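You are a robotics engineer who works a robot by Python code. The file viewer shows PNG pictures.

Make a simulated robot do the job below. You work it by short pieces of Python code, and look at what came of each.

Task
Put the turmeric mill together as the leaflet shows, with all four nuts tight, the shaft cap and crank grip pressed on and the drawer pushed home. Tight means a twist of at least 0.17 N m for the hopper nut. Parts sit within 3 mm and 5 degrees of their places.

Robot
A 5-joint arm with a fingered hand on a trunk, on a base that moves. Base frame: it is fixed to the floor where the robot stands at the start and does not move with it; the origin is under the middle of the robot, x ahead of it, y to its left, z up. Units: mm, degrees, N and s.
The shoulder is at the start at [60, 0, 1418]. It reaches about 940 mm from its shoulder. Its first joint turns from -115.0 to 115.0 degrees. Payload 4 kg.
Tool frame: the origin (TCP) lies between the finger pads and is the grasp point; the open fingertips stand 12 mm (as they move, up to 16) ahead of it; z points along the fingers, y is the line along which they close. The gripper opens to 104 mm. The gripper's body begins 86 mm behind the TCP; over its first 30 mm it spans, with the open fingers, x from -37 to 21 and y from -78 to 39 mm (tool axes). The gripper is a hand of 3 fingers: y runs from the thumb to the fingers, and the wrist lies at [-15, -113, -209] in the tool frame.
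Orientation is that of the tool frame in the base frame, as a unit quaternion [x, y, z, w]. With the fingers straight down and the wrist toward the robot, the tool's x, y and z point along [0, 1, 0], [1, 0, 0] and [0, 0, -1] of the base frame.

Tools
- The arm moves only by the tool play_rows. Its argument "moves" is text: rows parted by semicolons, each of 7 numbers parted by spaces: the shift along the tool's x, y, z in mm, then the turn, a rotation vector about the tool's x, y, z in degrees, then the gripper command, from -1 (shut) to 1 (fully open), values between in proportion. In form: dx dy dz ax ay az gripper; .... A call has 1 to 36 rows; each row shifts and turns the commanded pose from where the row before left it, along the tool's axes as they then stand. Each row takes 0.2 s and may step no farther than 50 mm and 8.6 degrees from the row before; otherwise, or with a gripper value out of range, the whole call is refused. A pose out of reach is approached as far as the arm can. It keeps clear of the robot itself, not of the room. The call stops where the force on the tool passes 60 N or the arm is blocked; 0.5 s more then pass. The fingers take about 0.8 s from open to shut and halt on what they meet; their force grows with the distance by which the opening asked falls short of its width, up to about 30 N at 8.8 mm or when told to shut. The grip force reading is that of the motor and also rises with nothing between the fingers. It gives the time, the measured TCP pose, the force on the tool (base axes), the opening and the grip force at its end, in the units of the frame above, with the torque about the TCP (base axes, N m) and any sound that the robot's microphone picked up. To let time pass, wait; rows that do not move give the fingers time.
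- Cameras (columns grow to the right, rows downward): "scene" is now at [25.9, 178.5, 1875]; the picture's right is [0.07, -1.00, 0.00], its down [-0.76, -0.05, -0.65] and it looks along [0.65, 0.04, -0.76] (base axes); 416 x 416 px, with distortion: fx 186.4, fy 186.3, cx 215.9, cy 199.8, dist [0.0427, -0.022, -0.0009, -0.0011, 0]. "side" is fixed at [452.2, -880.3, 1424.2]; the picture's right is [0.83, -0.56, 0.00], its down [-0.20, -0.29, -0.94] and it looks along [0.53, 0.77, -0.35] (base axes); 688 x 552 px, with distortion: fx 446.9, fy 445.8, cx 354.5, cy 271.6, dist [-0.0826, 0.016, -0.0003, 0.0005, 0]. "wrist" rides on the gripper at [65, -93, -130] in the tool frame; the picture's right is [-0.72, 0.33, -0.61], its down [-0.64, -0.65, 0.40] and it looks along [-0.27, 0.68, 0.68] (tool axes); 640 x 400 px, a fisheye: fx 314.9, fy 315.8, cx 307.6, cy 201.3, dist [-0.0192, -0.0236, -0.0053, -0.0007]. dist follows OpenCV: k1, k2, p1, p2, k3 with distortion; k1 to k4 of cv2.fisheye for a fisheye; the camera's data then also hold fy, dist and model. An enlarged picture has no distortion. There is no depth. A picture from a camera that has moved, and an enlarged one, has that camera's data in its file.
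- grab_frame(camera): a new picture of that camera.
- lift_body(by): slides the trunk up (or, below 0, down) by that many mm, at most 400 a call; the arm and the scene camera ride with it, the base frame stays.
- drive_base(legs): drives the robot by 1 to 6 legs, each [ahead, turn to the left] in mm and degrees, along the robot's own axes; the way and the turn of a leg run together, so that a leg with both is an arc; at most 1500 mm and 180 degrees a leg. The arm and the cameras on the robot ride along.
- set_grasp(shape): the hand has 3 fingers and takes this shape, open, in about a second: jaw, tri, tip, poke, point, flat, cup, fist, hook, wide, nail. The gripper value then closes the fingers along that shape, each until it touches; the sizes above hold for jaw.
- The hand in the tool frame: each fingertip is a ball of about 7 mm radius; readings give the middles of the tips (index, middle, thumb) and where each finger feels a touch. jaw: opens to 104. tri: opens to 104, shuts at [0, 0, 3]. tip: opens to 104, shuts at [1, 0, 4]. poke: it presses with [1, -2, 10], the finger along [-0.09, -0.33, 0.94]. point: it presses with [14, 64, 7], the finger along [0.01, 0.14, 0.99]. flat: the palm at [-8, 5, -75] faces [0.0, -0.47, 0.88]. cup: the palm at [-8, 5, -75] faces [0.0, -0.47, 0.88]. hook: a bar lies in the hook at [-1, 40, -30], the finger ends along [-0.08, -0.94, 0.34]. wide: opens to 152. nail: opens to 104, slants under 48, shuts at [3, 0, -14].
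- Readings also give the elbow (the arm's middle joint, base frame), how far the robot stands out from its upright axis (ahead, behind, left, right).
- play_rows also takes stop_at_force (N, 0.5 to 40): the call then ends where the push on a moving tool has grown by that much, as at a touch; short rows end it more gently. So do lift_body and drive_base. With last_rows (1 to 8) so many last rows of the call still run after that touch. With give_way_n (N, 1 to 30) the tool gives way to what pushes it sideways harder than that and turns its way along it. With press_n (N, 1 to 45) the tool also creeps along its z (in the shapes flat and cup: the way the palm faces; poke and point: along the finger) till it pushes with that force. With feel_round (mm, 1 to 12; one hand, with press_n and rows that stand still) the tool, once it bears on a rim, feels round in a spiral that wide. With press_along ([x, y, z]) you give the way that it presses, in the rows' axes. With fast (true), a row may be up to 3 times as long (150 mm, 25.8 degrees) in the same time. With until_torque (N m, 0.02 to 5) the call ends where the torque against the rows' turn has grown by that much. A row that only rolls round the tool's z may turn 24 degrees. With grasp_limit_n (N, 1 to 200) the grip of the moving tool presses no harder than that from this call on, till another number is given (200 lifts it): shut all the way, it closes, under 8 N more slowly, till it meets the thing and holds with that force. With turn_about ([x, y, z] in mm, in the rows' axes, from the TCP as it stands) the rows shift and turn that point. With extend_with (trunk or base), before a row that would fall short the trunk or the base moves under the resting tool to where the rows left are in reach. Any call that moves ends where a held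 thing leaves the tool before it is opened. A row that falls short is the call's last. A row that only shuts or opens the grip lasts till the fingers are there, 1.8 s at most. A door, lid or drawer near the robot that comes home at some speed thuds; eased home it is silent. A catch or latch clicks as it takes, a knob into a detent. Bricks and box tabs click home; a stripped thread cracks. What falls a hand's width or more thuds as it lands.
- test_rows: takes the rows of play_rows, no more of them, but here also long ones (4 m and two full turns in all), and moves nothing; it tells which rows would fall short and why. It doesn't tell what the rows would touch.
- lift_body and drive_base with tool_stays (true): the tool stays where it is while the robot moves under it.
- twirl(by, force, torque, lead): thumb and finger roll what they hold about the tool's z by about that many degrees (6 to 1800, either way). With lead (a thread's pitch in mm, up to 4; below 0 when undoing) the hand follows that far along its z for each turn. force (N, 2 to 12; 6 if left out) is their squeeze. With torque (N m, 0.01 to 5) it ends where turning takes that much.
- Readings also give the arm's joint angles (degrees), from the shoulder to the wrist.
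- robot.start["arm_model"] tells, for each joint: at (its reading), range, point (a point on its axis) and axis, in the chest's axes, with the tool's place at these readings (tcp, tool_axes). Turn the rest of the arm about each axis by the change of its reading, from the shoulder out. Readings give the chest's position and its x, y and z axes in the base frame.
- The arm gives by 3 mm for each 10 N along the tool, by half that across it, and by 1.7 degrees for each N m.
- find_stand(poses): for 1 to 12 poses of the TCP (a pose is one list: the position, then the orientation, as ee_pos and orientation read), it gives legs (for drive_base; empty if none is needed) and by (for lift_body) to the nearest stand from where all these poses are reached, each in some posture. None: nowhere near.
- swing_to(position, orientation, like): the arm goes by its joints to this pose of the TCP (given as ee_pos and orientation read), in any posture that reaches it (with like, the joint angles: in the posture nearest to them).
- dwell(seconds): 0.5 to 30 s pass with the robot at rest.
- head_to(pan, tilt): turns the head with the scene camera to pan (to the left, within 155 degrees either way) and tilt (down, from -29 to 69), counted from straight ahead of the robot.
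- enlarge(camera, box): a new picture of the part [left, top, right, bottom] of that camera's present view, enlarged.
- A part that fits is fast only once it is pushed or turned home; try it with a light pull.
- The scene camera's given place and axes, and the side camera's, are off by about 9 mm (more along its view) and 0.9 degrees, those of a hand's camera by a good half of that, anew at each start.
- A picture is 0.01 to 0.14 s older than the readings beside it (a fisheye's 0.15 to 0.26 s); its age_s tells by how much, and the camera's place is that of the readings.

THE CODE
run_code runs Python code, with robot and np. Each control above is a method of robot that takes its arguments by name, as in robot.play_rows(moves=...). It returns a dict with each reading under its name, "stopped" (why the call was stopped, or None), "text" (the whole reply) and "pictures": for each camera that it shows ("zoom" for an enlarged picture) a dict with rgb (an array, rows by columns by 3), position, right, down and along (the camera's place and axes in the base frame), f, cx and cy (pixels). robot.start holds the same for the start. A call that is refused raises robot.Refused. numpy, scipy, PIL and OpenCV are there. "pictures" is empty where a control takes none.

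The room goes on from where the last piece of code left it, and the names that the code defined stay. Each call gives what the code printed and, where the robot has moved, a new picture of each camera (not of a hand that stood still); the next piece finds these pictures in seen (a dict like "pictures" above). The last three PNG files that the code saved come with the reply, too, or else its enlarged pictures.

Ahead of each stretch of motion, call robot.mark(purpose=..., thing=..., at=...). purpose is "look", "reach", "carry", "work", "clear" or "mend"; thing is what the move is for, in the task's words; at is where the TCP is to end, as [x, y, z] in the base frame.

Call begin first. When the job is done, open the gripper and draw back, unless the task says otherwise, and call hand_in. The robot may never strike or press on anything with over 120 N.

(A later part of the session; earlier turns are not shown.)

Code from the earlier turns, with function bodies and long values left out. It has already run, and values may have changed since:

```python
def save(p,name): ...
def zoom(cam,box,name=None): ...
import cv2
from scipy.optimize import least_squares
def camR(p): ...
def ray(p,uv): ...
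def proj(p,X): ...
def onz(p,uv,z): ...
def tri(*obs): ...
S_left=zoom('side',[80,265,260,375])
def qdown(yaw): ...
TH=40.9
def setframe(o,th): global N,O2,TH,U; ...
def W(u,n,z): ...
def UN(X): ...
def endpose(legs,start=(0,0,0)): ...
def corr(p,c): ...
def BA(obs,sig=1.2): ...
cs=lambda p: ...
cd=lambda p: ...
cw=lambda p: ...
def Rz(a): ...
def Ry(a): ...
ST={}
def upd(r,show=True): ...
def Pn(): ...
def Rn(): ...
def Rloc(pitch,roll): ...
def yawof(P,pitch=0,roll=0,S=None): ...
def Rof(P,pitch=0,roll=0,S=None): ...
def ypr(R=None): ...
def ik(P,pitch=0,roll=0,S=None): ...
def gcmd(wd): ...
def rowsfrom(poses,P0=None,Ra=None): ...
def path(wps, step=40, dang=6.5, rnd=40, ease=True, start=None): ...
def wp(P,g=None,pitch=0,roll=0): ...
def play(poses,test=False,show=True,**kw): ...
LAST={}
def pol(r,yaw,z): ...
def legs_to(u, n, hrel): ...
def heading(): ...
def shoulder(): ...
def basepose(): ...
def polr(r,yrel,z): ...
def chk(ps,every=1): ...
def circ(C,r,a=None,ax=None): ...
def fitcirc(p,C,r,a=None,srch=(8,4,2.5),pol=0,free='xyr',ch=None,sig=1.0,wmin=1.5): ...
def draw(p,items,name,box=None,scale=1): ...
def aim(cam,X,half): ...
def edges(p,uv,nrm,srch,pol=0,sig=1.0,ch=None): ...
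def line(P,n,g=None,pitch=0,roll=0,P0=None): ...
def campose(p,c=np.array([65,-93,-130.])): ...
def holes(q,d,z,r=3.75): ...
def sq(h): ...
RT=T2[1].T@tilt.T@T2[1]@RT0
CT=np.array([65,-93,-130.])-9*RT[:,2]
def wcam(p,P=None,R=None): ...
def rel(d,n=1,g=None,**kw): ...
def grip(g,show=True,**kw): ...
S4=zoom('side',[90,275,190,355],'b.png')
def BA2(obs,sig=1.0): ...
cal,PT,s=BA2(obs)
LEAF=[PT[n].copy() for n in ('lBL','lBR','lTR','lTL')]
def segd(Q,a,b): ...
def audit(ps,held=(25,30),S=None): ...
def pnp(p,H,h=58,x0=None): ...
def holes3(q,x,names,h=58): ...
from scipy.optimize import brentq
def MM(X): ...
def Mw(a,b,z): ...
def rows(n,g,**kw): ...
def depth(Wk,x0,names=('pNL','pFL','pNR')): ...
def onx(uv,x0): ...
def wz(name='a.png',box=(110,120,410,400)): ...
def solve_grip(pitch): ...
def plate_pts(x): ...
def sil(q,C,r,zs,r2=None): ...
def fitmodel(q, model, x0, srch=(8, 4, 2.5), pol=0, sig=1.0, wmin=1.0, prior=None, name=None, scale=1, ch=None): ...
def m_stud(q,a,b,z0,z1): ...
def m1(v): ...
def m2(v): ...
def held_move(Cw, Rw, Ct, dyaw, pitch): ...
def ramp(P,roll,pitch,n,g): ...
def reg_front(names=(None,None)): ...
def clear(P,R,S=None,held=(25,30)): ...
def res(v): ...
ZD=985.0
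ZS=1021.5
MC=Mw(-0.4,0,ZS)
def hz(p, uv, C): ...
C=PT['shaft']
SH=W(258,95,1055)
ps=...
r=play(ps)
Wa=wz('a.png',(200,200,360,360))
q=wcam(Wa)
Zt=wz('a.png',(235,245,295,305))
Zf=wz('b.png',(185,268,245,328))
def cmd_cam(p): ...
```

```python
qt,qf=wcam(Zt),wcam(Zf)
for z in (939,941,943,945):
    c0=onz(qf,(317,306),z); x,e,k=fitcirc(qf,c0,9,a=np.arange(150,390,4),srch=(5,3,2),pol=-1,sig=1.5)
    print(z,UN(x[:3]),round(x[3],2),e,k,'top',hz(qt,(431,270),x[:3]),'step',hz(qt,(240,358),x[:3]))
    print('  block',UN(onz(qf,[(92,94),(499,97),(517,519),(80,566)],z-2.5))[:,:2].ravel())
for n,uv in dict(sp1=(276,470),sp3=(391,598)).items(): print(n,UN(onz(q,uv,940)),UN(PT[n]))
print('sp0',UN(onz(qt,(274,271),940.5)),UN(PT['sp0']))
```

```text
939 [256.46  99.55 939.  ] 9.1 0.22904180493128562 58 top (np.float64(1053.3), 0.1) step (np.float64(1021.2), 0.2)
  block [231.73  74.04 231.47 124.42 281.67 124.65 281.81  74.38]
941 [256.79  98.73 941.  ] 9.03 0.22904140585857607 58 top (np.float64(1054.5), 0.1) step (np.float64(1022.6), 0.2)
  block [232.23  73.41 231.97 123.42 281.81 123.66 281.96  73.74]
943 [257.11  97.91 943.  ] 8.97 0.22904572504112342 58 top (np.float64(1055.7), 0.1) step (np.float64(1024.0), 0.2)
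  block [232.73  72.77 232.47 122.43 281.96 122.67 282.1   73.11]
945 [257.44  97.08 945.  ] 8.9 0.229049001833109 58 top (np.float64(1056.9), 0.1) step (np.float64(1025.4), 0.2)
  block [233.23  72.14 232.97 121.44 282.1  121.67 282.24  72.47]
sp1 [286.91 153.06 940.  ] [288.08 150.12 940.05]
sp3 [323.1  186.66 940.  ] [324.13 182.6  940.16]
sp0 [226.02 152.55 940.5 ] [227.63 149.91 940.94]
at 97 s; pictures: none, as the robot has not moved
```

```python
SH=W(256.9,98.4,1055.0)
tg=SH+[0,0,-14]-Rn()@np.array([.3,-.5,0])
play(path([wp(tg+[0,0,22],g=gcmd(30)),wp(tg,g=gcmd(24))],step=18,rnd=8))
Zt=wz('a.png',(255,220,335,300)); qt=wcam(Zt); draw(qt,[circ(SH,2.6),circ(SH-[0,0,32],6)],'a.png')
```

```text
t98 P [ 640.3   38.6 1041. ] UN [ 256.21   98.78 1041.  ] ypr [96.61 -0.   -0.19] F [-0.3  0.4  0.1] w 26.2 g 0.1 stop None
at 98 s; pictures: scene, wrist, side, a.png
```

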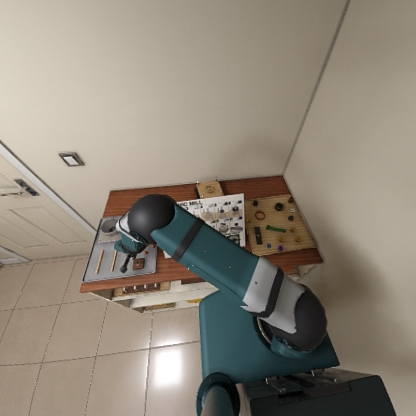

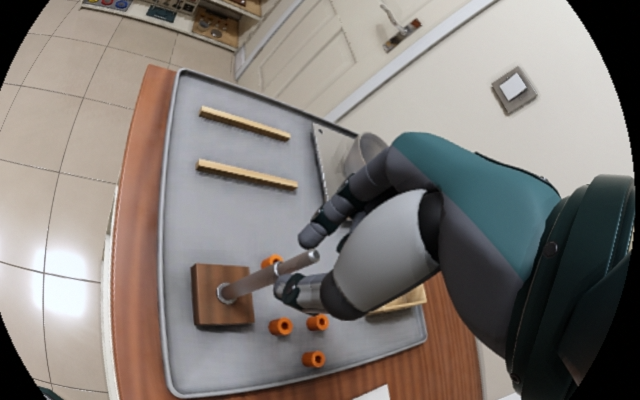

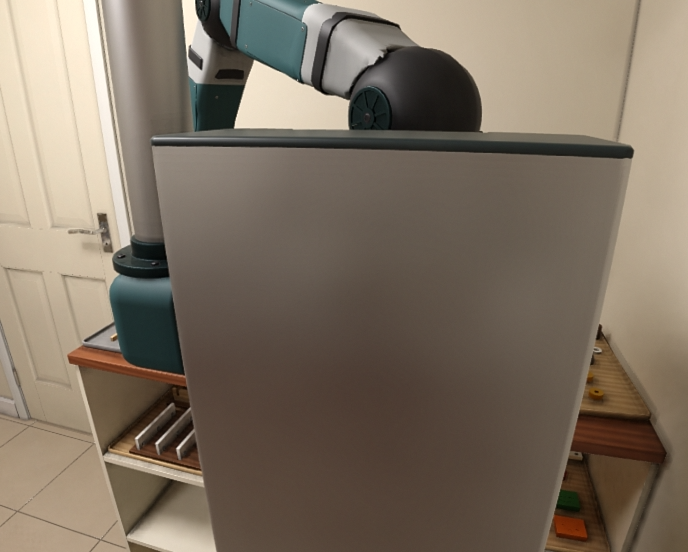

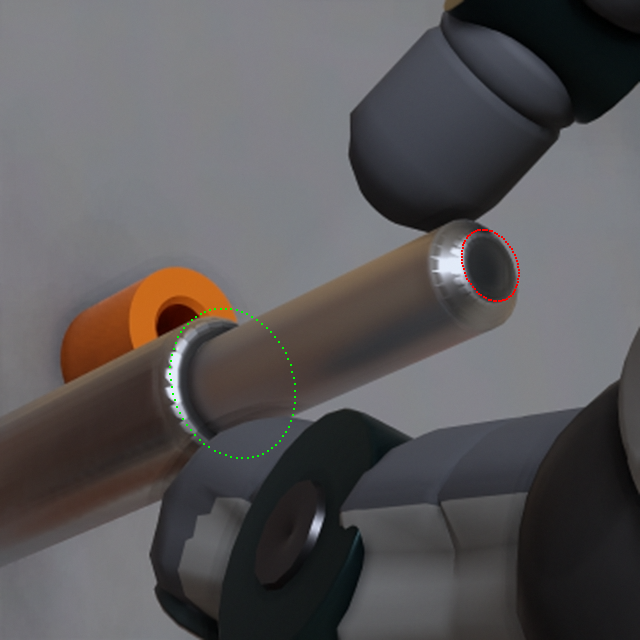

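```python
r=grip(-1,grasp_limit_n=12)
robot.mark(purpose='carry',thing='shaft',at=list(Mw(0,0,1088)))
r=upd(robot.play_rows(moves='0 0 -3 0 0 0 -1; 0 0 -7 0 0 0 -1; 0 0 -10 0 0 0 -1; 0 0 -12 0 0 0 -1; 0 0 -8 0 0 0 -1')); print(r['fingertips'],r.get('touch'))
Zt=wz('a.png',(255,220,335,300)); Zf=wz('b.png',(190,262,260,332)); ZH=(Zt,Zf)
```

```text
t100 P [ 640.2   38.7 1040.5] UN [ 256.07   98.77 1040.5 ] ypr [96.61 -0.   -0.19] F [-0.2 -0.4 -0.6] w 5.3 g 12.1 stop None
tips [[0.5, 7.3, 4.2], [-9.3, -4.1, -51.6], [0.3, -9.7, 2.2]] touch [[1.9, 1.6, 4.2], None, [1.9, -5.0, 2.5]]
t101 P [ 639.4   37.9 1083.6] UN [ 256.15   97.64 1083.6 ] ypr [96.87  0.12 -0.01] F [-0.1 -0.7 -0.1] w 5.8 g 12.2 stop None
[[2.7, 5.9, 4.9], [-9.0, -2.7, -59.4], [0.3, -9.7, 2.2]] [[3.5, 2.2, 3.1], None, [2.8, -6.7, 2.7]]
at 101 s; pictures: scene, wrist, side, a.png, b.png
```

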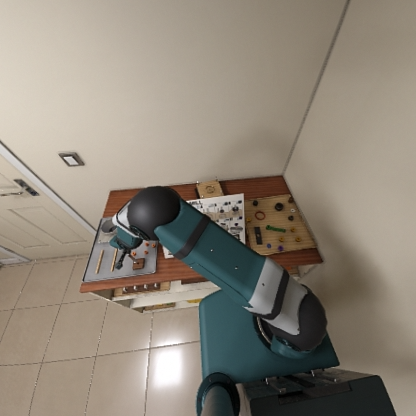

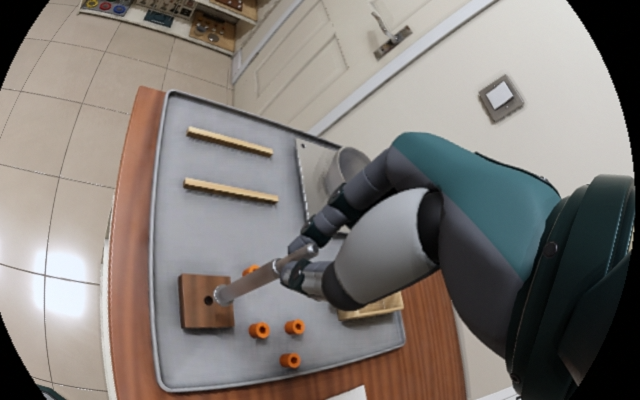

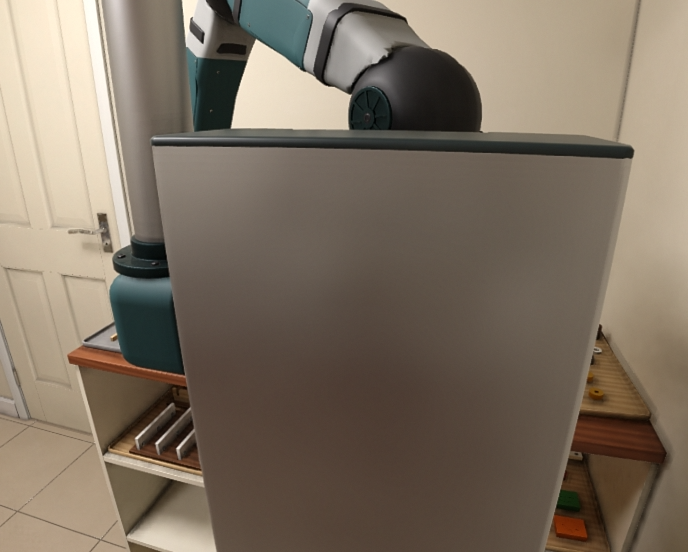

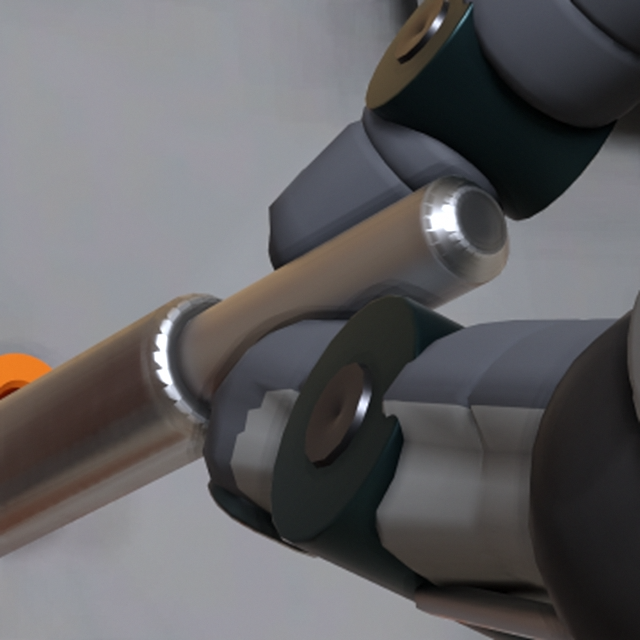

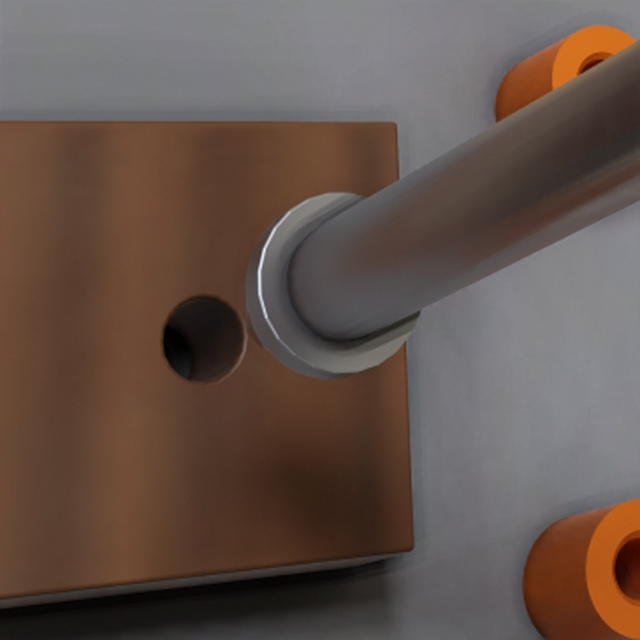

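```python
def shift(A,B,box):
    a=cv2.cvtColor(np.asarray(A['rgb']).astype(np.uint8),cv2.COLOR_RGB2GRAY); b=cv2.cvtColor(np.asarray(B['rgb']).astype(np.uint8),cv2.COLOR_RGB2GRAY)
    m=cv2.matchTemplate(b,a[box[1]:box[3],box[0]:box[2]],cv2.TM_CCOEFF_NORMED); y,x=np.unravel_index(m.argmax(),m.shape); return x-box[0],y-box[1],round(float(m.max()),2)
r=upd(robot.dwell(seconds=0.7)); print(r['fingertips'],r.get('touch'))
Zt=wz('a.png',(255,220,335,300)); print(shift(ZH[0],Zt,(410,170,515,290)))
```

```text
t102 P [ 639.4   38.2 1083.3] UN [ 255.92   97.84 1083.3 ] ypr [96.87  0.12 -0.01] F [ 0.9 -0.4 -1.4] w 5.8 g 12.3 stop None
[[2.7, 5.9, 4.9], [-9.0, -2.7, -59.4], [1.3, -10.1, 1.5]] [[3.9, 2.2, 3.2], None, [3.1, -6.7, 2.6]]
(np.int64(0), np.int64(0), 1.0)
at 102 s; pictures: scene, wrist, side, a.png
```

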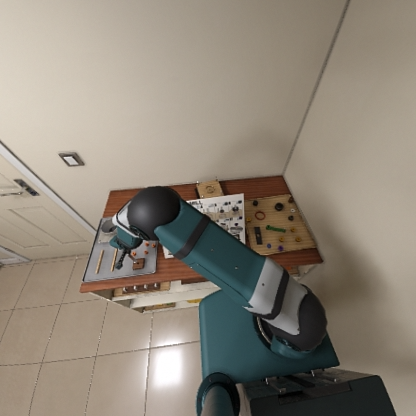

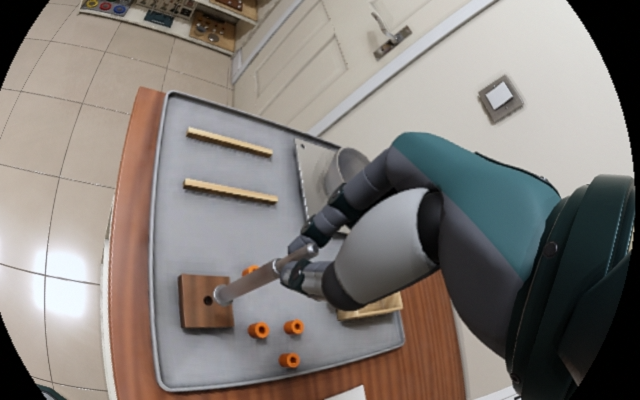

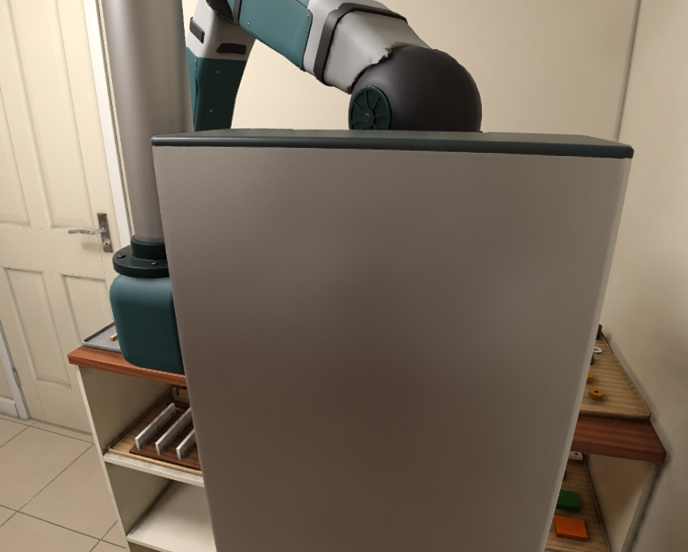

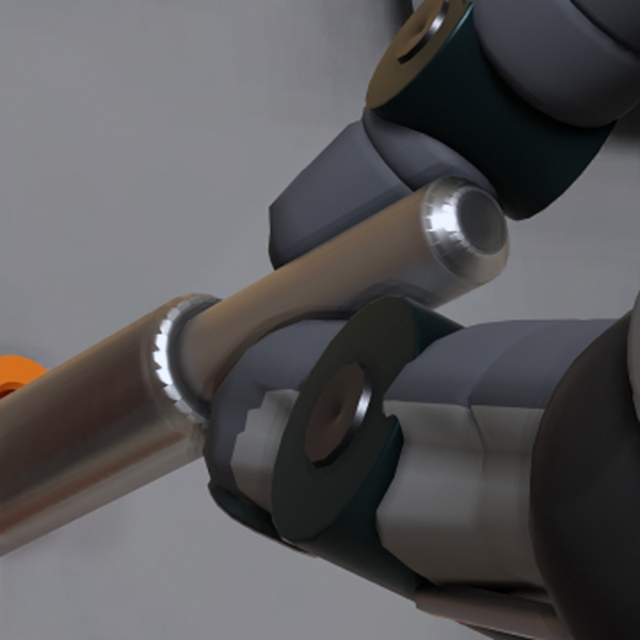

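```python
def tcam(p):
    q=dict(p); q['position']=CT; q['right'],q['down'],q['along']=RT.T; return q
ps=path([wp(W(275,110,1250)),wp(W(400,240,1335)),wp(W(610,440,1335)),wp(Mw(2,2,1270)),wp(Mw(2,2,1119))],rnd=[70,80,70,50],step=40); 
if audit(ps,(120,14)):
    r=play(ps); print(r['fingertips'],r.get('touch'))
    Zt=wz(None,(255,220,335,300)); print(shift(ZH[0],Zt,(410,170,515,290)))
    Zf=wz('a.png',(185,262,255,332)); Zw=wz('b.png',(140,210,330,400))
```

```text
rows 24 leaflet gap 26 held at [ 414.03  252.69 1329.79] D 493..634 wall 39
t107 P [1203.2   -2.8 1119.7] UN [ 657.15  496.05 1119.7 ] ypr [48.84 -0.06 -0.25] F [ 0.5 -0.2 -1. ] w 5.7 g 12.6 stop None
[[3.1, 3.2, 1.8], [-9.0, -2.7, -59.4], [2.0, -6.3, 1.0]] None
(np.int64(-338), np.int64(293), 0.58)
at 108 s; pictures: scene, wrist, side, a.png, b.png
```

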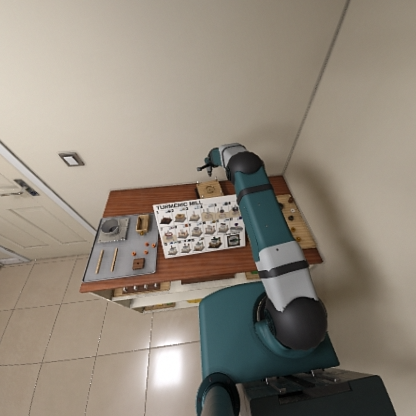

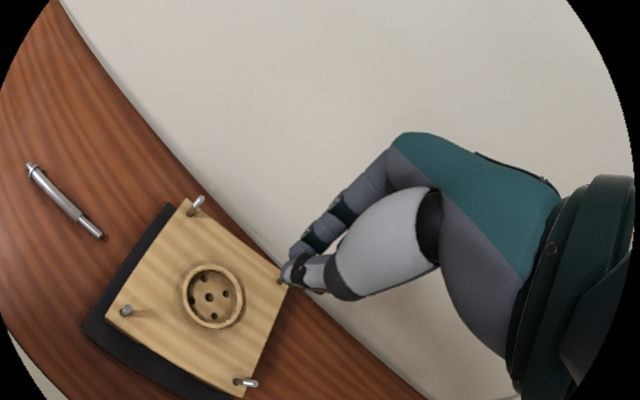

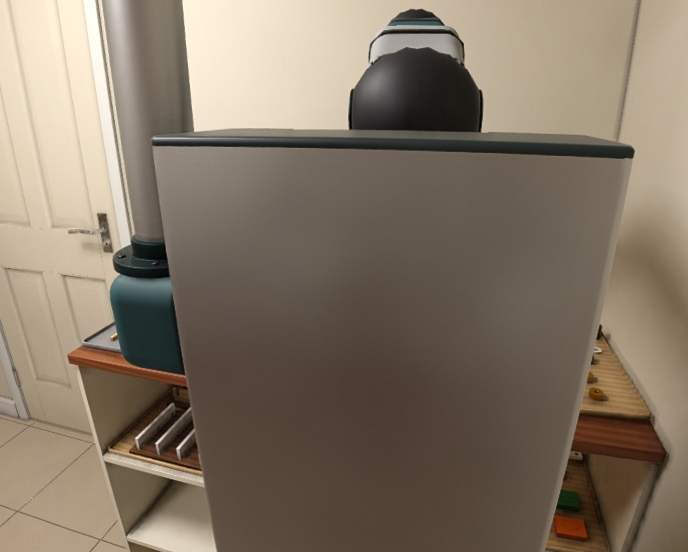

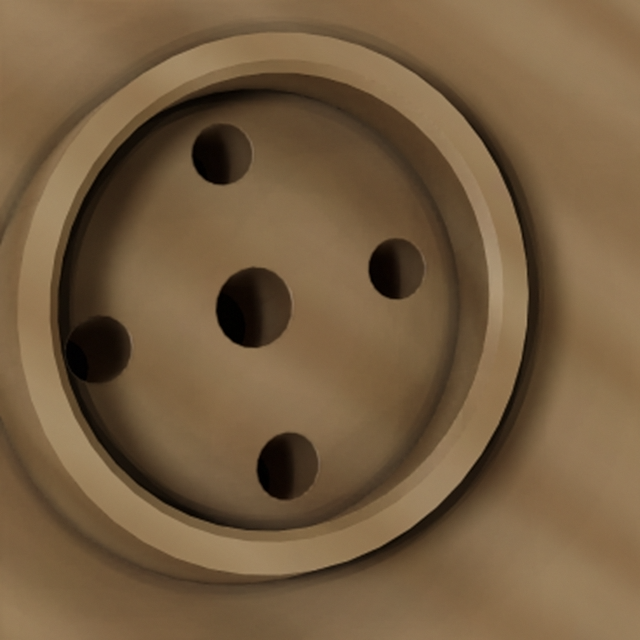

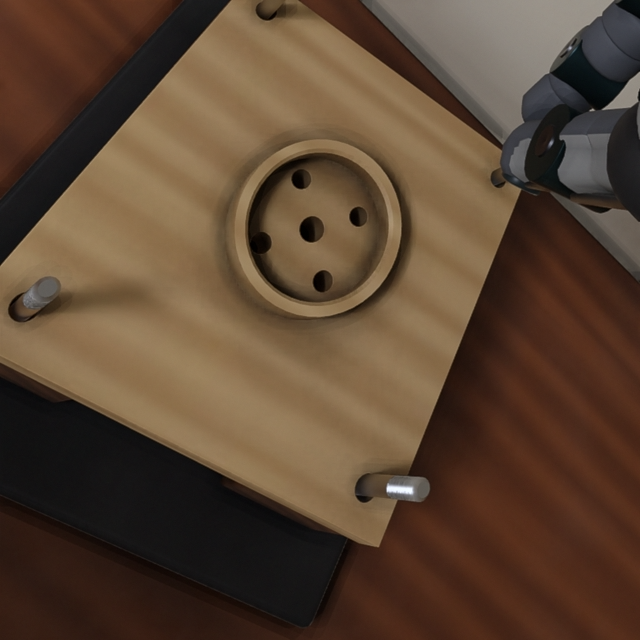

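```python
print(LAST['r']['text'])
Zs=wz('a.png',(10,145,125,260)); Cs=zoom('scene',[150,170,230,250],'b.png')
```

```text
time_s: 107.3
ee_pos: [1203.2, -2.8, 1119.7]
orientation: [0.35, 0.937, -0.001, 0.001]
wrist_force: [0.5, -0.2, -1.0]
torque: [0.05, 0.0, 0.01]
width: 5.7
grasp_force: 12.6
shape: tip
fingertips: [[3.1, 3.2, 1.8], [-9.0, -2.7, -59.4], [2.0, -6.3, 1.0]]
joint angles: [-7.3, 66.4, 0.0, 62.1, 0.0, 14.4, -0.2]
elbow: [942.5, -328.1, 1519.8]
joints allow a turn about the tool's z of: [0.0, 0.0]
trunk travel left (down, up): [-931.0, 59.0]
robot x, y, heading: [684.0, -609.9, 41.4]
stands out: [837.0, 286.0, 326.0, 326.0]
chest position: [683.0, -612.2, 1417.4]
chest axes: [[0.7485, 0.6631, -0.0002], [-0.6631, 0.7485, -0.0002], [0.0, 0.0003, 1.0]]
head pan, tilt: [-7.9, 52.0]
at 108 s; pictures: a.png, b.png
```

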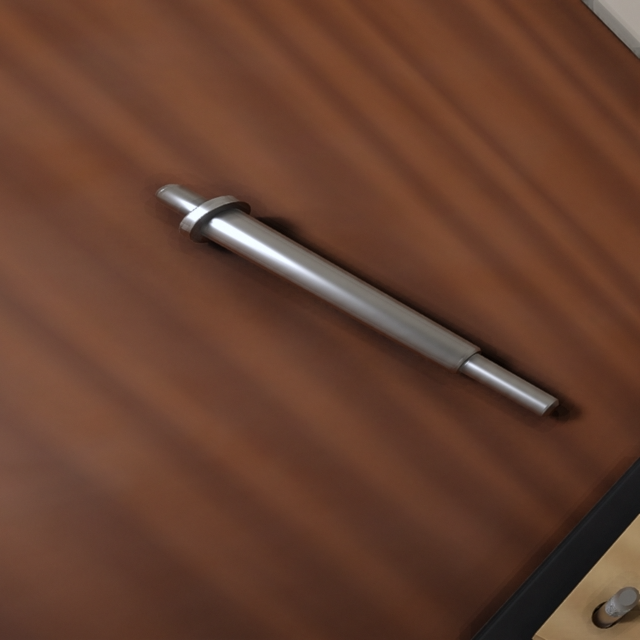

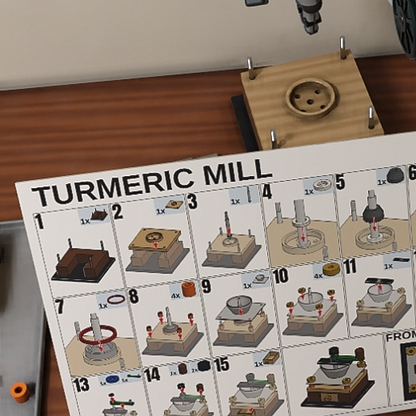

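```python
ZT=921.0
q=wcam(Zs); A=onz(q,(166,192),ZT+9.5); F=onz(q,(213,215),ZT+9); St=onz(q,(470,362),ZT+6); B=onz(q,(551,407),ZT+4.8)
print(UN(A),UN(F),UN(St),UN(B),np.linalg.norm(B-A),np.linalg.norm(B-F),np.linalg.norm(B-St))
d=UN(B)-UN(A); print('dir',np.degrees(np.arctan2(d[1],d[0])))
print(proj(cs(Cs),LEAF[3]),proj(cs(Cs),np.array([Mw(-58,58,1021),Mw(58,58,1021)])))
for X in (A,F,St,B): 
    print('yaw',yawof(X)-TH,'dist',np.linalg.norm((X-shoulder())[:2]))
```

```text
[411.41 446.63 930.5 ] [423.2  450.15 930.  ] [504.8  467.17 927.  ] [534.41 473.8  925.8 ] 126.05264531959283 113.77375968296757 30.370276173683465
dir 12.458955123174366
[ 15.81 182.26] [[250.18  56.69]
 [343.26  35.97]]
yaw 26.873406071737712 dist 773.6002831592398
yaw 25.973851223180084 dist 771.267994752902
yaw 19.82324017502618 dist 753.5562432518467
yaw 17.522270759957586 dist 749.7558776630332
at 108 s; pictures: none, as the robot has not moved
```

```python
CT=CT+np.array([1.8,-1.6,-1.2])
# the mill's frame was measured with the old camera place: shift it alike
dW=Rof(Mw(0,0,1050))@np.array([1.8,-1.6,-1.2]); print(dW)
q=wcam(Zf); 
for z in (985,986,987): 
    x,e,k=fitcirc(q,onz(q,(254,307),z),4.35,pol=1,srch=(6,3,2)); x2,e2,k2=fitcirc(q,x[:3]+[0,0,10],29.2,a=np.arange(-20,120,3),srch=(10,4,2),pol=-1); print(z,MM(x[:3]),x[3],MM(x2[:3]),x2[3])
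MC=MC+dW; ZD+=dW[2]; ZS+=dW[2]
q=wcam(Zs); ZT=922; A=onz(q,(166,192),ZT+9.5); St=onz(q,(470,362),ZT+6); B=onz(q,(551,407),ZT+4.8); ax=(B-A)/np.linalg.norm(B-A)
G=St-6*ax; print(UN(G),np.linalg.norm(B-A))
def orient_y(P,ydir,ytilt=0):
    def res(v):
        R=Rof(P,v[0],v[1]); return [np.degrees(np.arctan2(R[1,1],R[0,1]))-ydir,np.degrees(np.arcsin(R[2,1]))-ytilt]
    return least_squares(res,[0,0]).x
yd=np.degrees(np.arctan2(ax[1],ax[0]))+90
P=np.r_[G[:2],ZT+10.5]; pr=orient_y(P,yd); print(pr,[clear(P,Rof(P,*pr),shoulder()+[0,0,dz]) for dz in (-100,-50,0,50)],ik(P,*pr))
pr2=orient_y(P,yd,-3); print(pr2,[clear(P,Rof(P,*pr2),shoulder()+[0,0,dz]) for dz in (-100,-50,0,50)])
```

```text
[-2.41 -0.03  1.2 ]
985 [ -2.     0.23 985.  ] 4.445984681109513 [ -1.9    0.33 995.  ] 29.27054441404492
986 [ -2.25  -0.12 986.  ] 4.429633488395156 [ -2.16  -0.03 996.  ] 29.15878486341621
987 [ -2.5   -0.47 987.  ] 4.413282300848534 [ -2.42  -0.4  997.  ] 29.047024419718785
[497.32 464.09 928.22] 126.12941692523911
[0.38 9.47] [(-19.3, 'fore'), (-19.6, 'fore'), (-27.7, 'fore'), (-999, 'reach')] (array([-19.67, 101.2 ,  24.3 ,  17.12]), np.float64(694.1805033126977))
[-2.65  9.46] [(-14.4, 'fore'), (-16.0, 'fore'), (-999, 'reach'), (-999, 'reach')]
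at 108 s; pictures: none, as the robot has not moved
```

```python
for us in (500,560,620,680):
  for pitch in (-5,-8,-12,-16):
    best=(-999,)
    for zs in range(1250,1478,25):
        S=W(us,-234,zs); P=np.r_[G[:2],ZT+2]
        ro=brentq(lambda r_:np.degrees(np.arctan2(*Rof(P,pitch,r_,S)[[1,0],1]))-yd,-40,40)
        c=clear(P,Rof(P,pitch,ro,S),S)
        if c[0]>best[0] and ik(P,pitch,ro,S)[1]<690: best=(c[0],c[1],zs,round(ro,1))
    print(us,pitch,best)
r=upd(robot.set_grasp(shape='nail')); ST['g']=1.0
robot.mark(purpose='mend',thing='shaft',at=list(np.r_[G[:2],ZT+4]))
ps=path([wp(Mw(0,-10,1230),g=gcmd(60)),wp(polr(520,10,1262),g=gcmd(22))],rnd=60); audit(ps)
r=play(ps); print(r['fingertips'])
wz('a.png',(260,190,380,310))
```

```text
500 -5 (4.3, 'fore', 1375, -15.8)
500 -8 (9.9, 'fore', 1375, -15.7)
500 -12 (14.6, 'fore', 1350, -15.5)
500 -16 (15.3, 'fore', 1325, -15.3)
560 -5 (3.2, 'fore', 1375, -10.0)
560 -8 (8.6, 'fore', 1375, -10.0)
560 -12 (13.1, 'fore', 1350, -9.9)
560 -16 (13.5, 'fore', 1325, -9.7)
620 -5 (0.4, 'fore', 1375, -4.4)
620 -8 (5.2, 'fore', 1350, -4.3)
620 -12 (8.9, 'fore', 1350, -4.3)
620 -16 (7.9, 'fore', 1325, -4.2)
680 -5 (-4.1, 'fore', 1350, 1.2)
680 -8 (-0.2, 'fore', 1350, 1.2)
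680 -12 (1.5, 'fore', 1325, 1.2)
680 -16 (-2.6, 'fore', 1300, 1.1)
t109 P [1203.2   -2.7 1119.9] UN [ 657.07  496.12 1119.9 ] ypr [48.84 -0.06 -0.25] F [ 0.9 -0.1 -0.1] w 95.4 g 0.2 stop None
rows 9 leaflet gap 50 held at [ 678.46  316.82 1255.56] D 410..629 wall 40
t112 P [1055.6 -168.3 1260.1] UN [ 685.    276.05 1260.1 ] ypr [49.25  0.22  0.13] F [ 0.4 -0.3 -0.9] w 25.0 g 0.1 stop None
[[1.7, 18.7, -14.1], [-8.9, -4.3, -47.5], [2.7, -20.0, -14.8]]
at 111 s; pictures: scene, wrist, side, a.png
```

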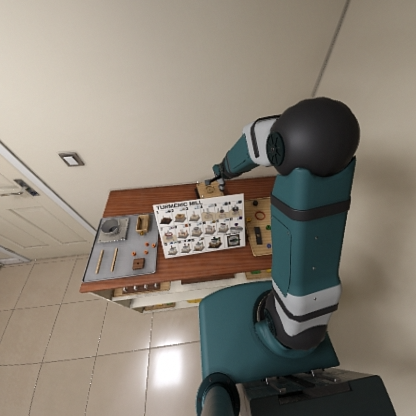

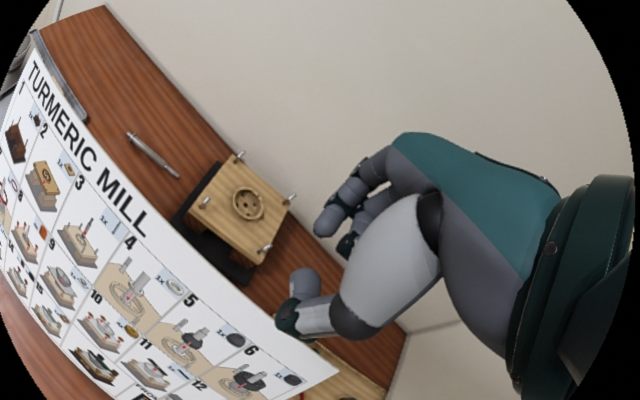

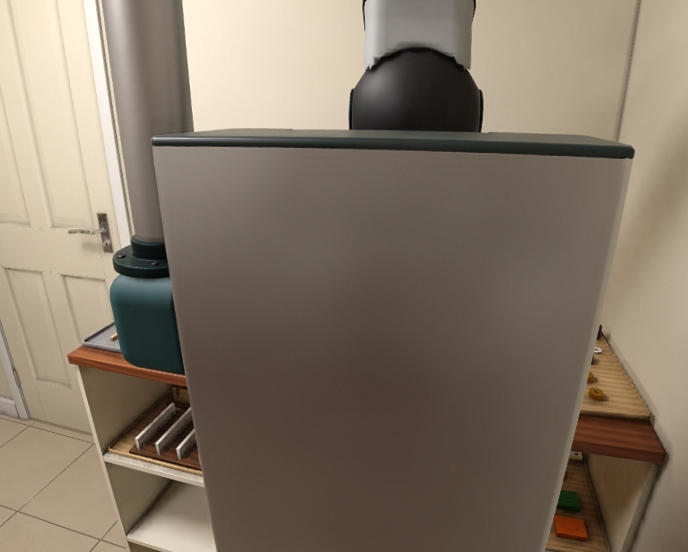

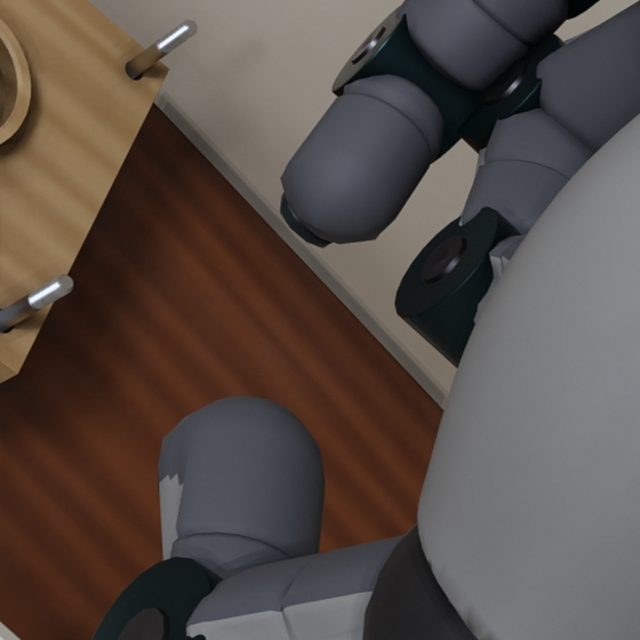

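```python
def fixlegs(legs,free,u,n,h):
    legs=np.array(legs,float)
    def res(v):
        L=legs.copy()
        for (i,j),a in zip(free,v): L[i,j]=a
        e=endpose(L,basepose()); un=UN([e[0],e[1],0]); return [un[0]-u,un[1]-n,(e[2]-TH-h)*5]
    v=least_squares(res,[legs[i,j] for i,j in free]).x
    for (i,j),a in zip(free,v): legs[i,j]=a
    return [[float(a),float(b)] for a,b in legs]
print(UN([*basepose()[:2],0]),basepose()[2]-TH)
legs=fixlegs([[-50,0],[0,89.5],[125,0],[94,-90]],[(2,0),(3,0),(3,1)],592,-289,0); print(legs)
r=upd(robot.drive_base(legs=legs)); print(UN([*basepose()[:2],0]),basepose()[2]-TH,UN(shoulder()))
r=upd(robot.set_grasp(shape='jaw')); ST['g']=1.0
G=A+57*ax
for pitch in (-6,-8,-10,-12):
    P=np.r_[G[:2],ZT+11]; print(pitch,[(zs,clear(P,Rof(P,pitch),np.r_[shoulder()[:2],zs])[0],round(ik(P,pitch,0,np.r_[shoulder()[:2],zs])[1])) for zs in (1300,1350,1380,1418)])
```

```text
[ 775.07 -296.39    0.  ] 0.48122215540965385
[[-50.0, 0.0], [0.0, 89.5], [126.1553870353366, 0.0], [90.06479539881524, -89.98122215540965]]
t121 P [ 941.4  -25.1 1260.7] UN [ 502.01  283.99 1260.7 ] ypr [48.94  0.11  0.07] F [-0.1 -0.9  0. ] w 22.6 g 0.1 stop None
[ 589.26 -287.72    0.  ] 0.11577376229223546 [ 589.14 -227.73 1417.81]
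t122 P [ 941.8  -25.2 1260.5] UN [ 502.35  284.23 1260.5 ] ypr [49.03 -0.04  0.18] F [ 0.2 -0.2 -0.1] w 97.4 g 0.0 stop None
-6 [(1300, 6.6, 622), (1350, 9.8, 636), (1380, 10.7, 646), (1418, 10.4, 660)]
-8 [(1300, 10.8, 629), (1350, 14.1, 642), (1380, 14.9, 652), (1418, 14.2, 666)]
-10 [(1300, 14.5, 636), (1350, 17.7, 649), (1380, 18.3, 658), (1418, 17.2, 672)]
-12 [(1300, 17.5, 643), (1350, 20.6, 656), (1380, 21.0, 665), (1418, 19.0, 679)]
at 122 s; pictures: scene, wrist, side
```

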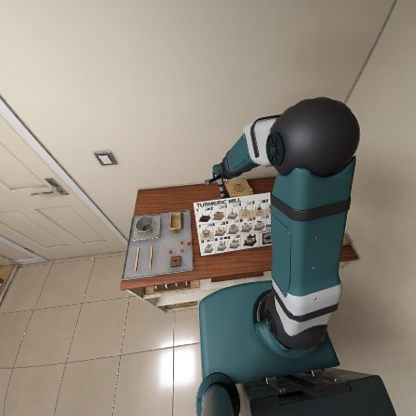

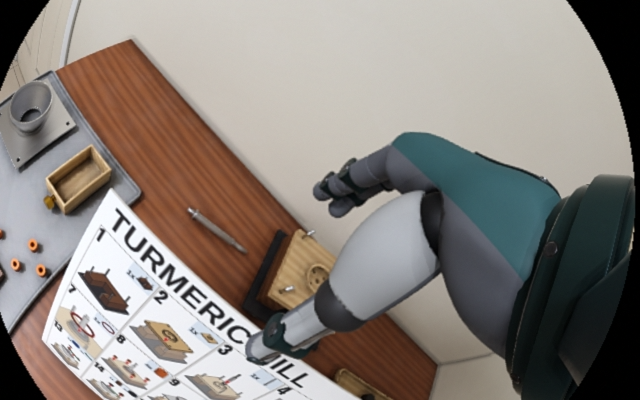

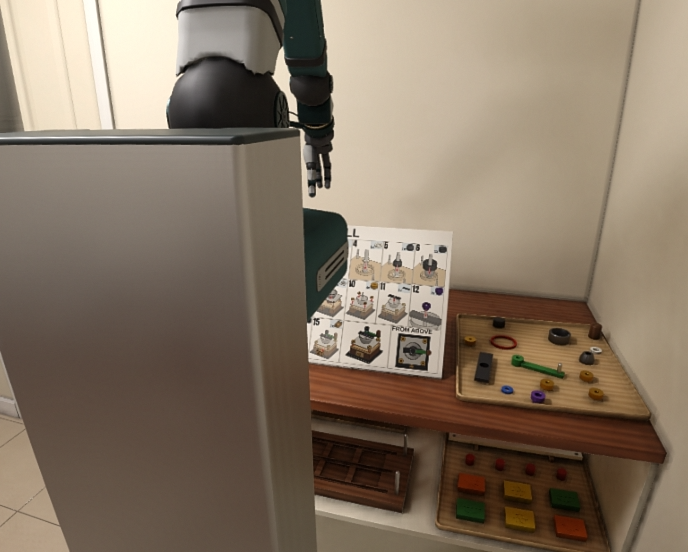

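```python
robot.mark(purpose='mend',thing='shaft',at=list(np.r_[G[:2],ZT+11]))
Pg=np.r_[G[:2],ZT+11]+2*Rof(G)[:,0]
ps=path([wp(np.r_[Pg[:2],1250]+15*N,pitch=-3,g=gcmd(70)),wp(Pg+[0,0,120]+8*N,pitch=-6,g=gcmd(40)),wp(Pg+[0,0,32],pitch=-6,g=gcmd(32))],rnd=70,step=40)
if audit(ps,(14,20)):
    r=play(ps); print(r['fingertips'])
    Zs=wz('a.png',(150,150,390,390)); q=wcam(Zs); draw(q,[np.array([A,St,B])],'a.png')
```

```text
rows 13 leaflet gap 34 fore at [463.37 456.81 965.  ] D 431..648 wall 62
t125 P [1046.3  117.5  964.3] UN [463.38 456.75 964.3 ] ypr [50.24 -5.76  0.19] F [-0.4  0.   0. ] w 31.5 g 0.0 stop None
[[6.3, 23.5, 4.2], [-10.9, 22.4, 3.7], [-0.3, -23.3, 3.0]]
at 125 s; pictures: scene, wrist, side, a.png
```

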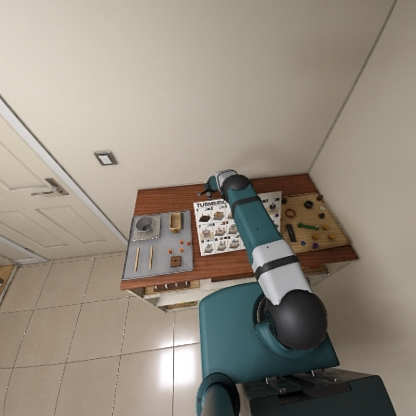

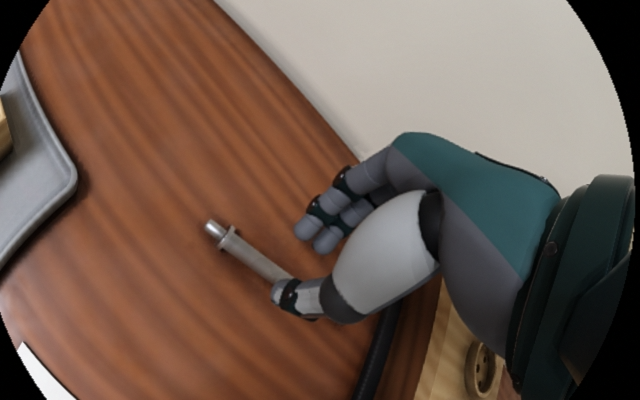

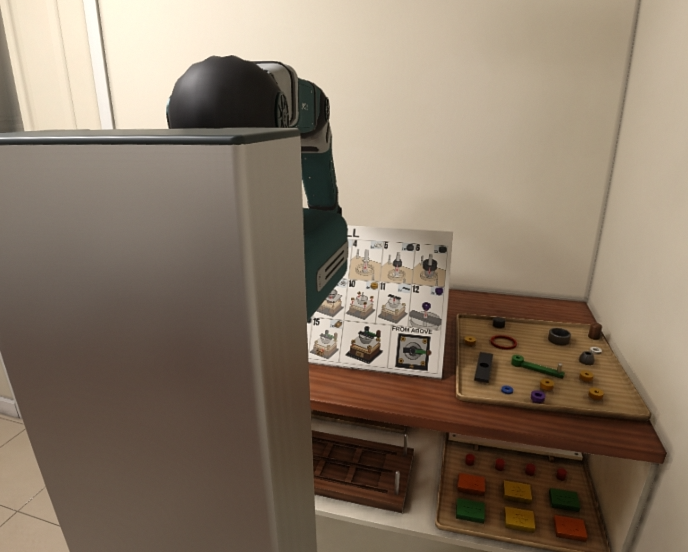

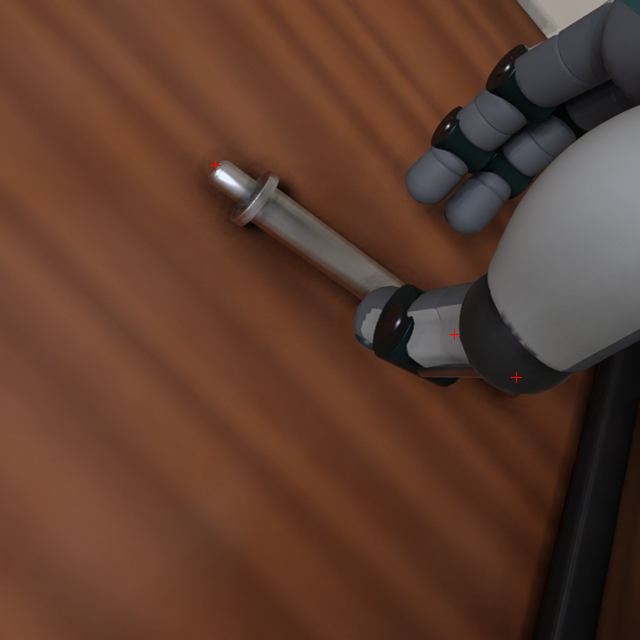

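```python
A2=onz(q,(216,173),ZT+9.5); M2=onz(q,(378,286),ZT+7.8); print(UN(A2),UN(M2),UN(A)); ax2=(M2-A2)/np.linalg.norm(M2-A2); print(np.degrees(np.arctan2(ax2@N,ax2@U)))
G=A2+57*ax2; R=Rof(G,-6,-2); Pg=G-R@np.array([-2,-.5,3.5]); Pg[2]=ZT+11; print(UN(Pg))
play(path([wp(Pg+[0,0,9],pitch=-6,roll=-2,g=gcmd(28))],step=14))
r=play(line(Pn()+[0,0,-14],7,gcmd(26),pitch=-6,roll=-2),stop_at_force=2); print(r['fingertips'],r.get('touch'),clear(Pn(),Rn()))
r=rows(9,-1,press_n=3,grasp_limit_n=8)
Zs=wz('a.png',(190,170,370,350))
```

```text
[411.46 443.34 931.5 ] [471.15 456.38 929.8 ] [409.73 444.83 931.5 ]
12.32298765810936
[464.94 455.96 933.  ]
t126 P [1046.2  116.2  941.8] UN [464.29 455.82 941.8 ] ypr [50.08 -6.24 -2.31] F [ 0.6  0.3 -0.2] w 28.5 g 0.1 stop None
t128 P [1046.4  117.   933.5] UN [463.82 456.5  933.5 ] ypr [50.27 -6.06 -1.96] F [-0.5  0.3  0.6] w 26.3 g 0.0 stop stopped in row 6: the force on the tool changed by as much as was asked; the commanded pose now lies on the row's line, as far along as the tool got
[[5.5, 20.4, 3.1], [-10.2, 20.0, 4.1], [0.2, -21.1, 3.2]] [[9.6, 20.3, 11.6], None, None] (10.9, 'fore')
t132 P [1045.5  115.9  934.2] UN [464.06 455.1  934.2 ] ypr [50.27 -6.06 -1.96] F [ 1.3 -0.1  1.7] w 8.6 g 8.2 stop None
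tips [[5.1, 10.2, 3.8], [-11.3, 11.2, 3.7], [-0.1, -11.7, 1.5]] touch [[5.4, 5.5, 5.5], [-10.3, 5.9, 4.8], [-0.2, -4.8, 3.2]]
at 132 s; pictures: scene, wrist, side, a.png
```

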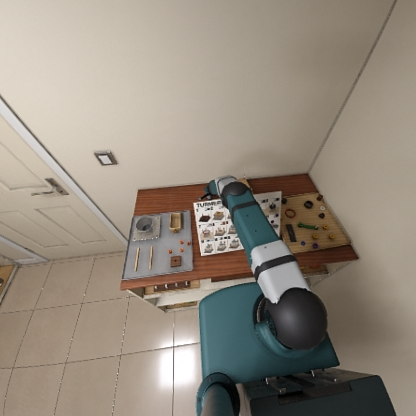

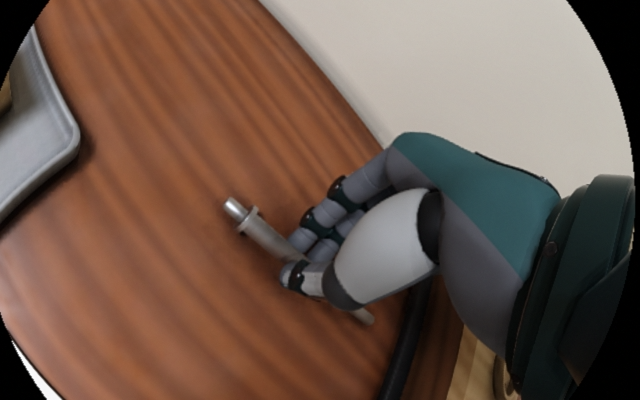

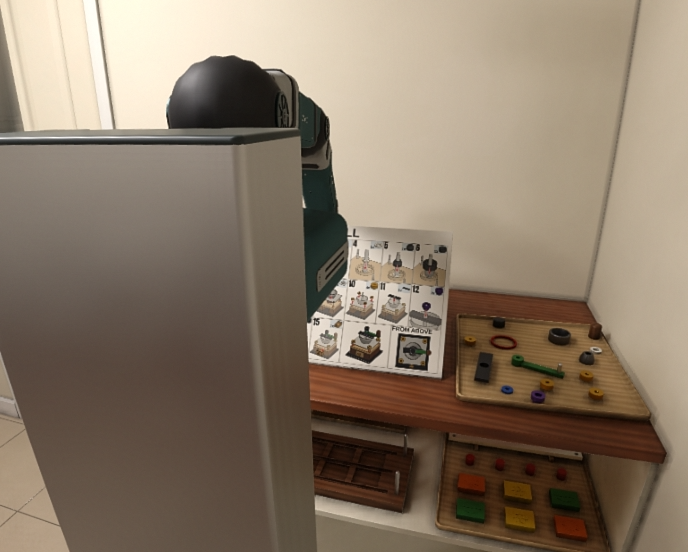

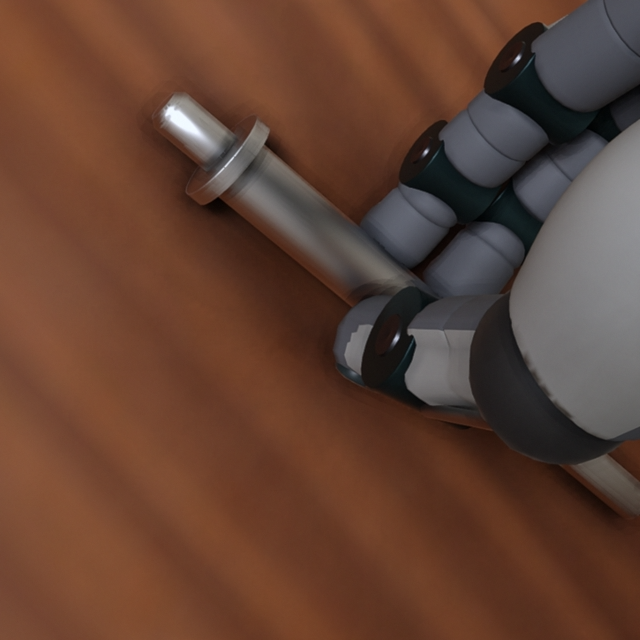

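```python
robot.mark(purpose='mend',thing='shaft',at=list(Mw(2,0,1005)))
r=play(line(Pn()+[0,0,20],4,-1,pitch=-6,roll=-2)); print(r['fingertips'],r.get('touch'))
Zs2=wz(None,(190,170,370,350)); sh=shift(Zs,Zs2,(150,90,275,205)); print(sh)
if r.get('touch') and all(t is not None for t in r['touch']) and abs(sh[0])+abs(sh[1])<25:
    ps=path([wp(np.r_[Pn()[:2],1062],pitch=-4,roll=-2),wp(Mw(1,0,1062),pitch=0,roll=-4),wp(Mw(1,0,1022),pitch=0,roll=-4)],rnd=[35,20],step=20)
    if audit(ps,(14,70)):
        r=play(ps); print(r['fingertips'],r.get('touch'))
Zs3=wz('a.png',(190,170,370,350)); print(shift(Zs,Zs3,(150,90,275,205)))
```

```text
t133 P [1046.2  116.7  953.1] UN [463.92 456.15 953.1 ] ypr [50.24 -5.66 -2.13] F [-0.2  0.4 -1. ] w 8.5 g 7.9 stop None
[[5.1, 10.2, 3.8], [-11.3, 11.2, 3.7], [-0.1, -11.7, 1.5]] [[6.4, 6.0, 4.9], [-11.6, 5.3, 5.0], [-0.8, -5.4, 3.7]]
(np.int64(1), np.int64(-1), 0.96)
rows 18 leaflet gap 32 fore at [463.92 456.15 963.77] D 611..647 wall 42
t136 P [1142.7   41.1 1061.1] UN [ 584.31  479.26 1061.1 ] ypr [40.27 -1.7  -3.48] F [ 0.3 -0.3 -0.3] w 0.3 g 5.4 stop stopped in row 14: the held thing left the tool; the commanded pose is now the measured one
[[6.0, 5.1, 4.3], [-10.5, 5.8, 3.8], [0.0, -6.7, 2.9]] None
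(np.int64(-50), np.int64(111), 0.56)
at 136 s; pictures: scene, wrist, side, a.png
```

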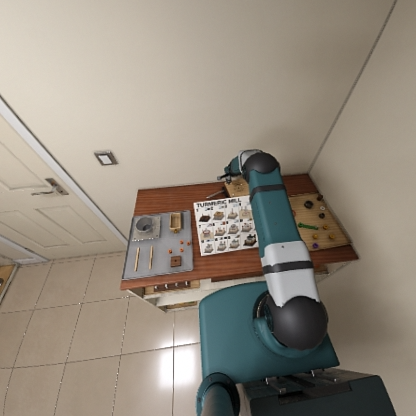

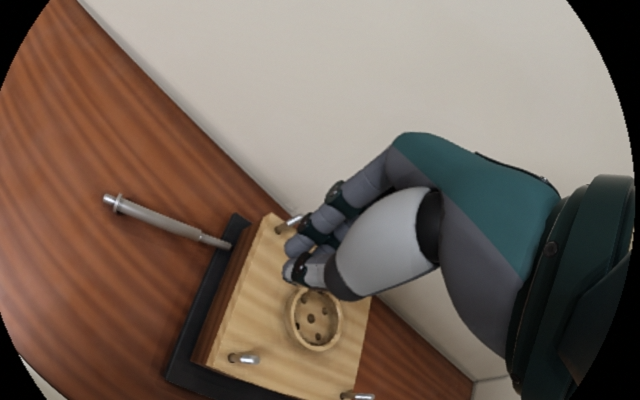

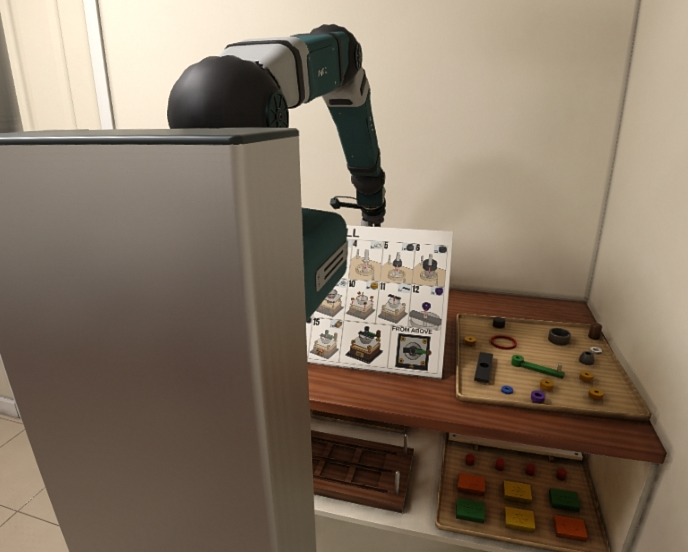

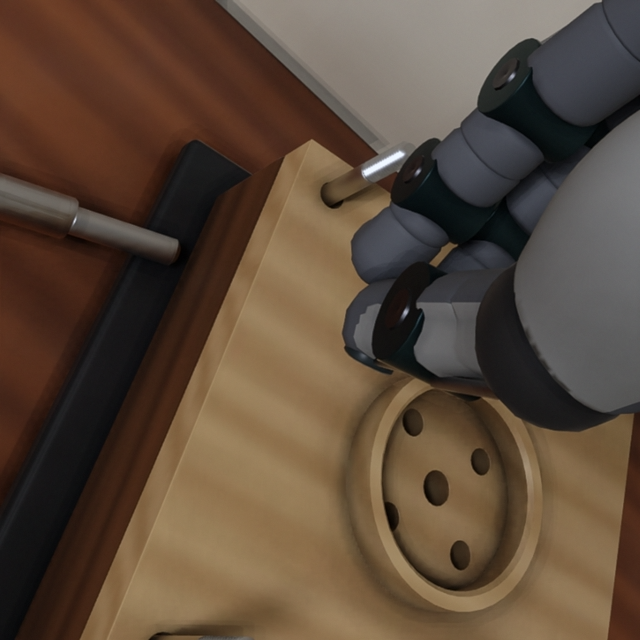

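```python
print(r['text'][-200:])
Zs=wz('a.png',(90,150,250,310)); q=wcam(Zs)
Zm=wz('b.png',(200,200,400,400))
```

```text
es: [[0.7527, 0.6584, 0.0], [-0.6584, 0.7527, -0.0009], [-0.0006, 0.0006, 1.0]]
head pan, tilt: [-7.8, 52.0]
stopped in row 14: the held thing left the tool; the commanded pose is now the measured one
at 136 s; pictures: a.png, b.png
```

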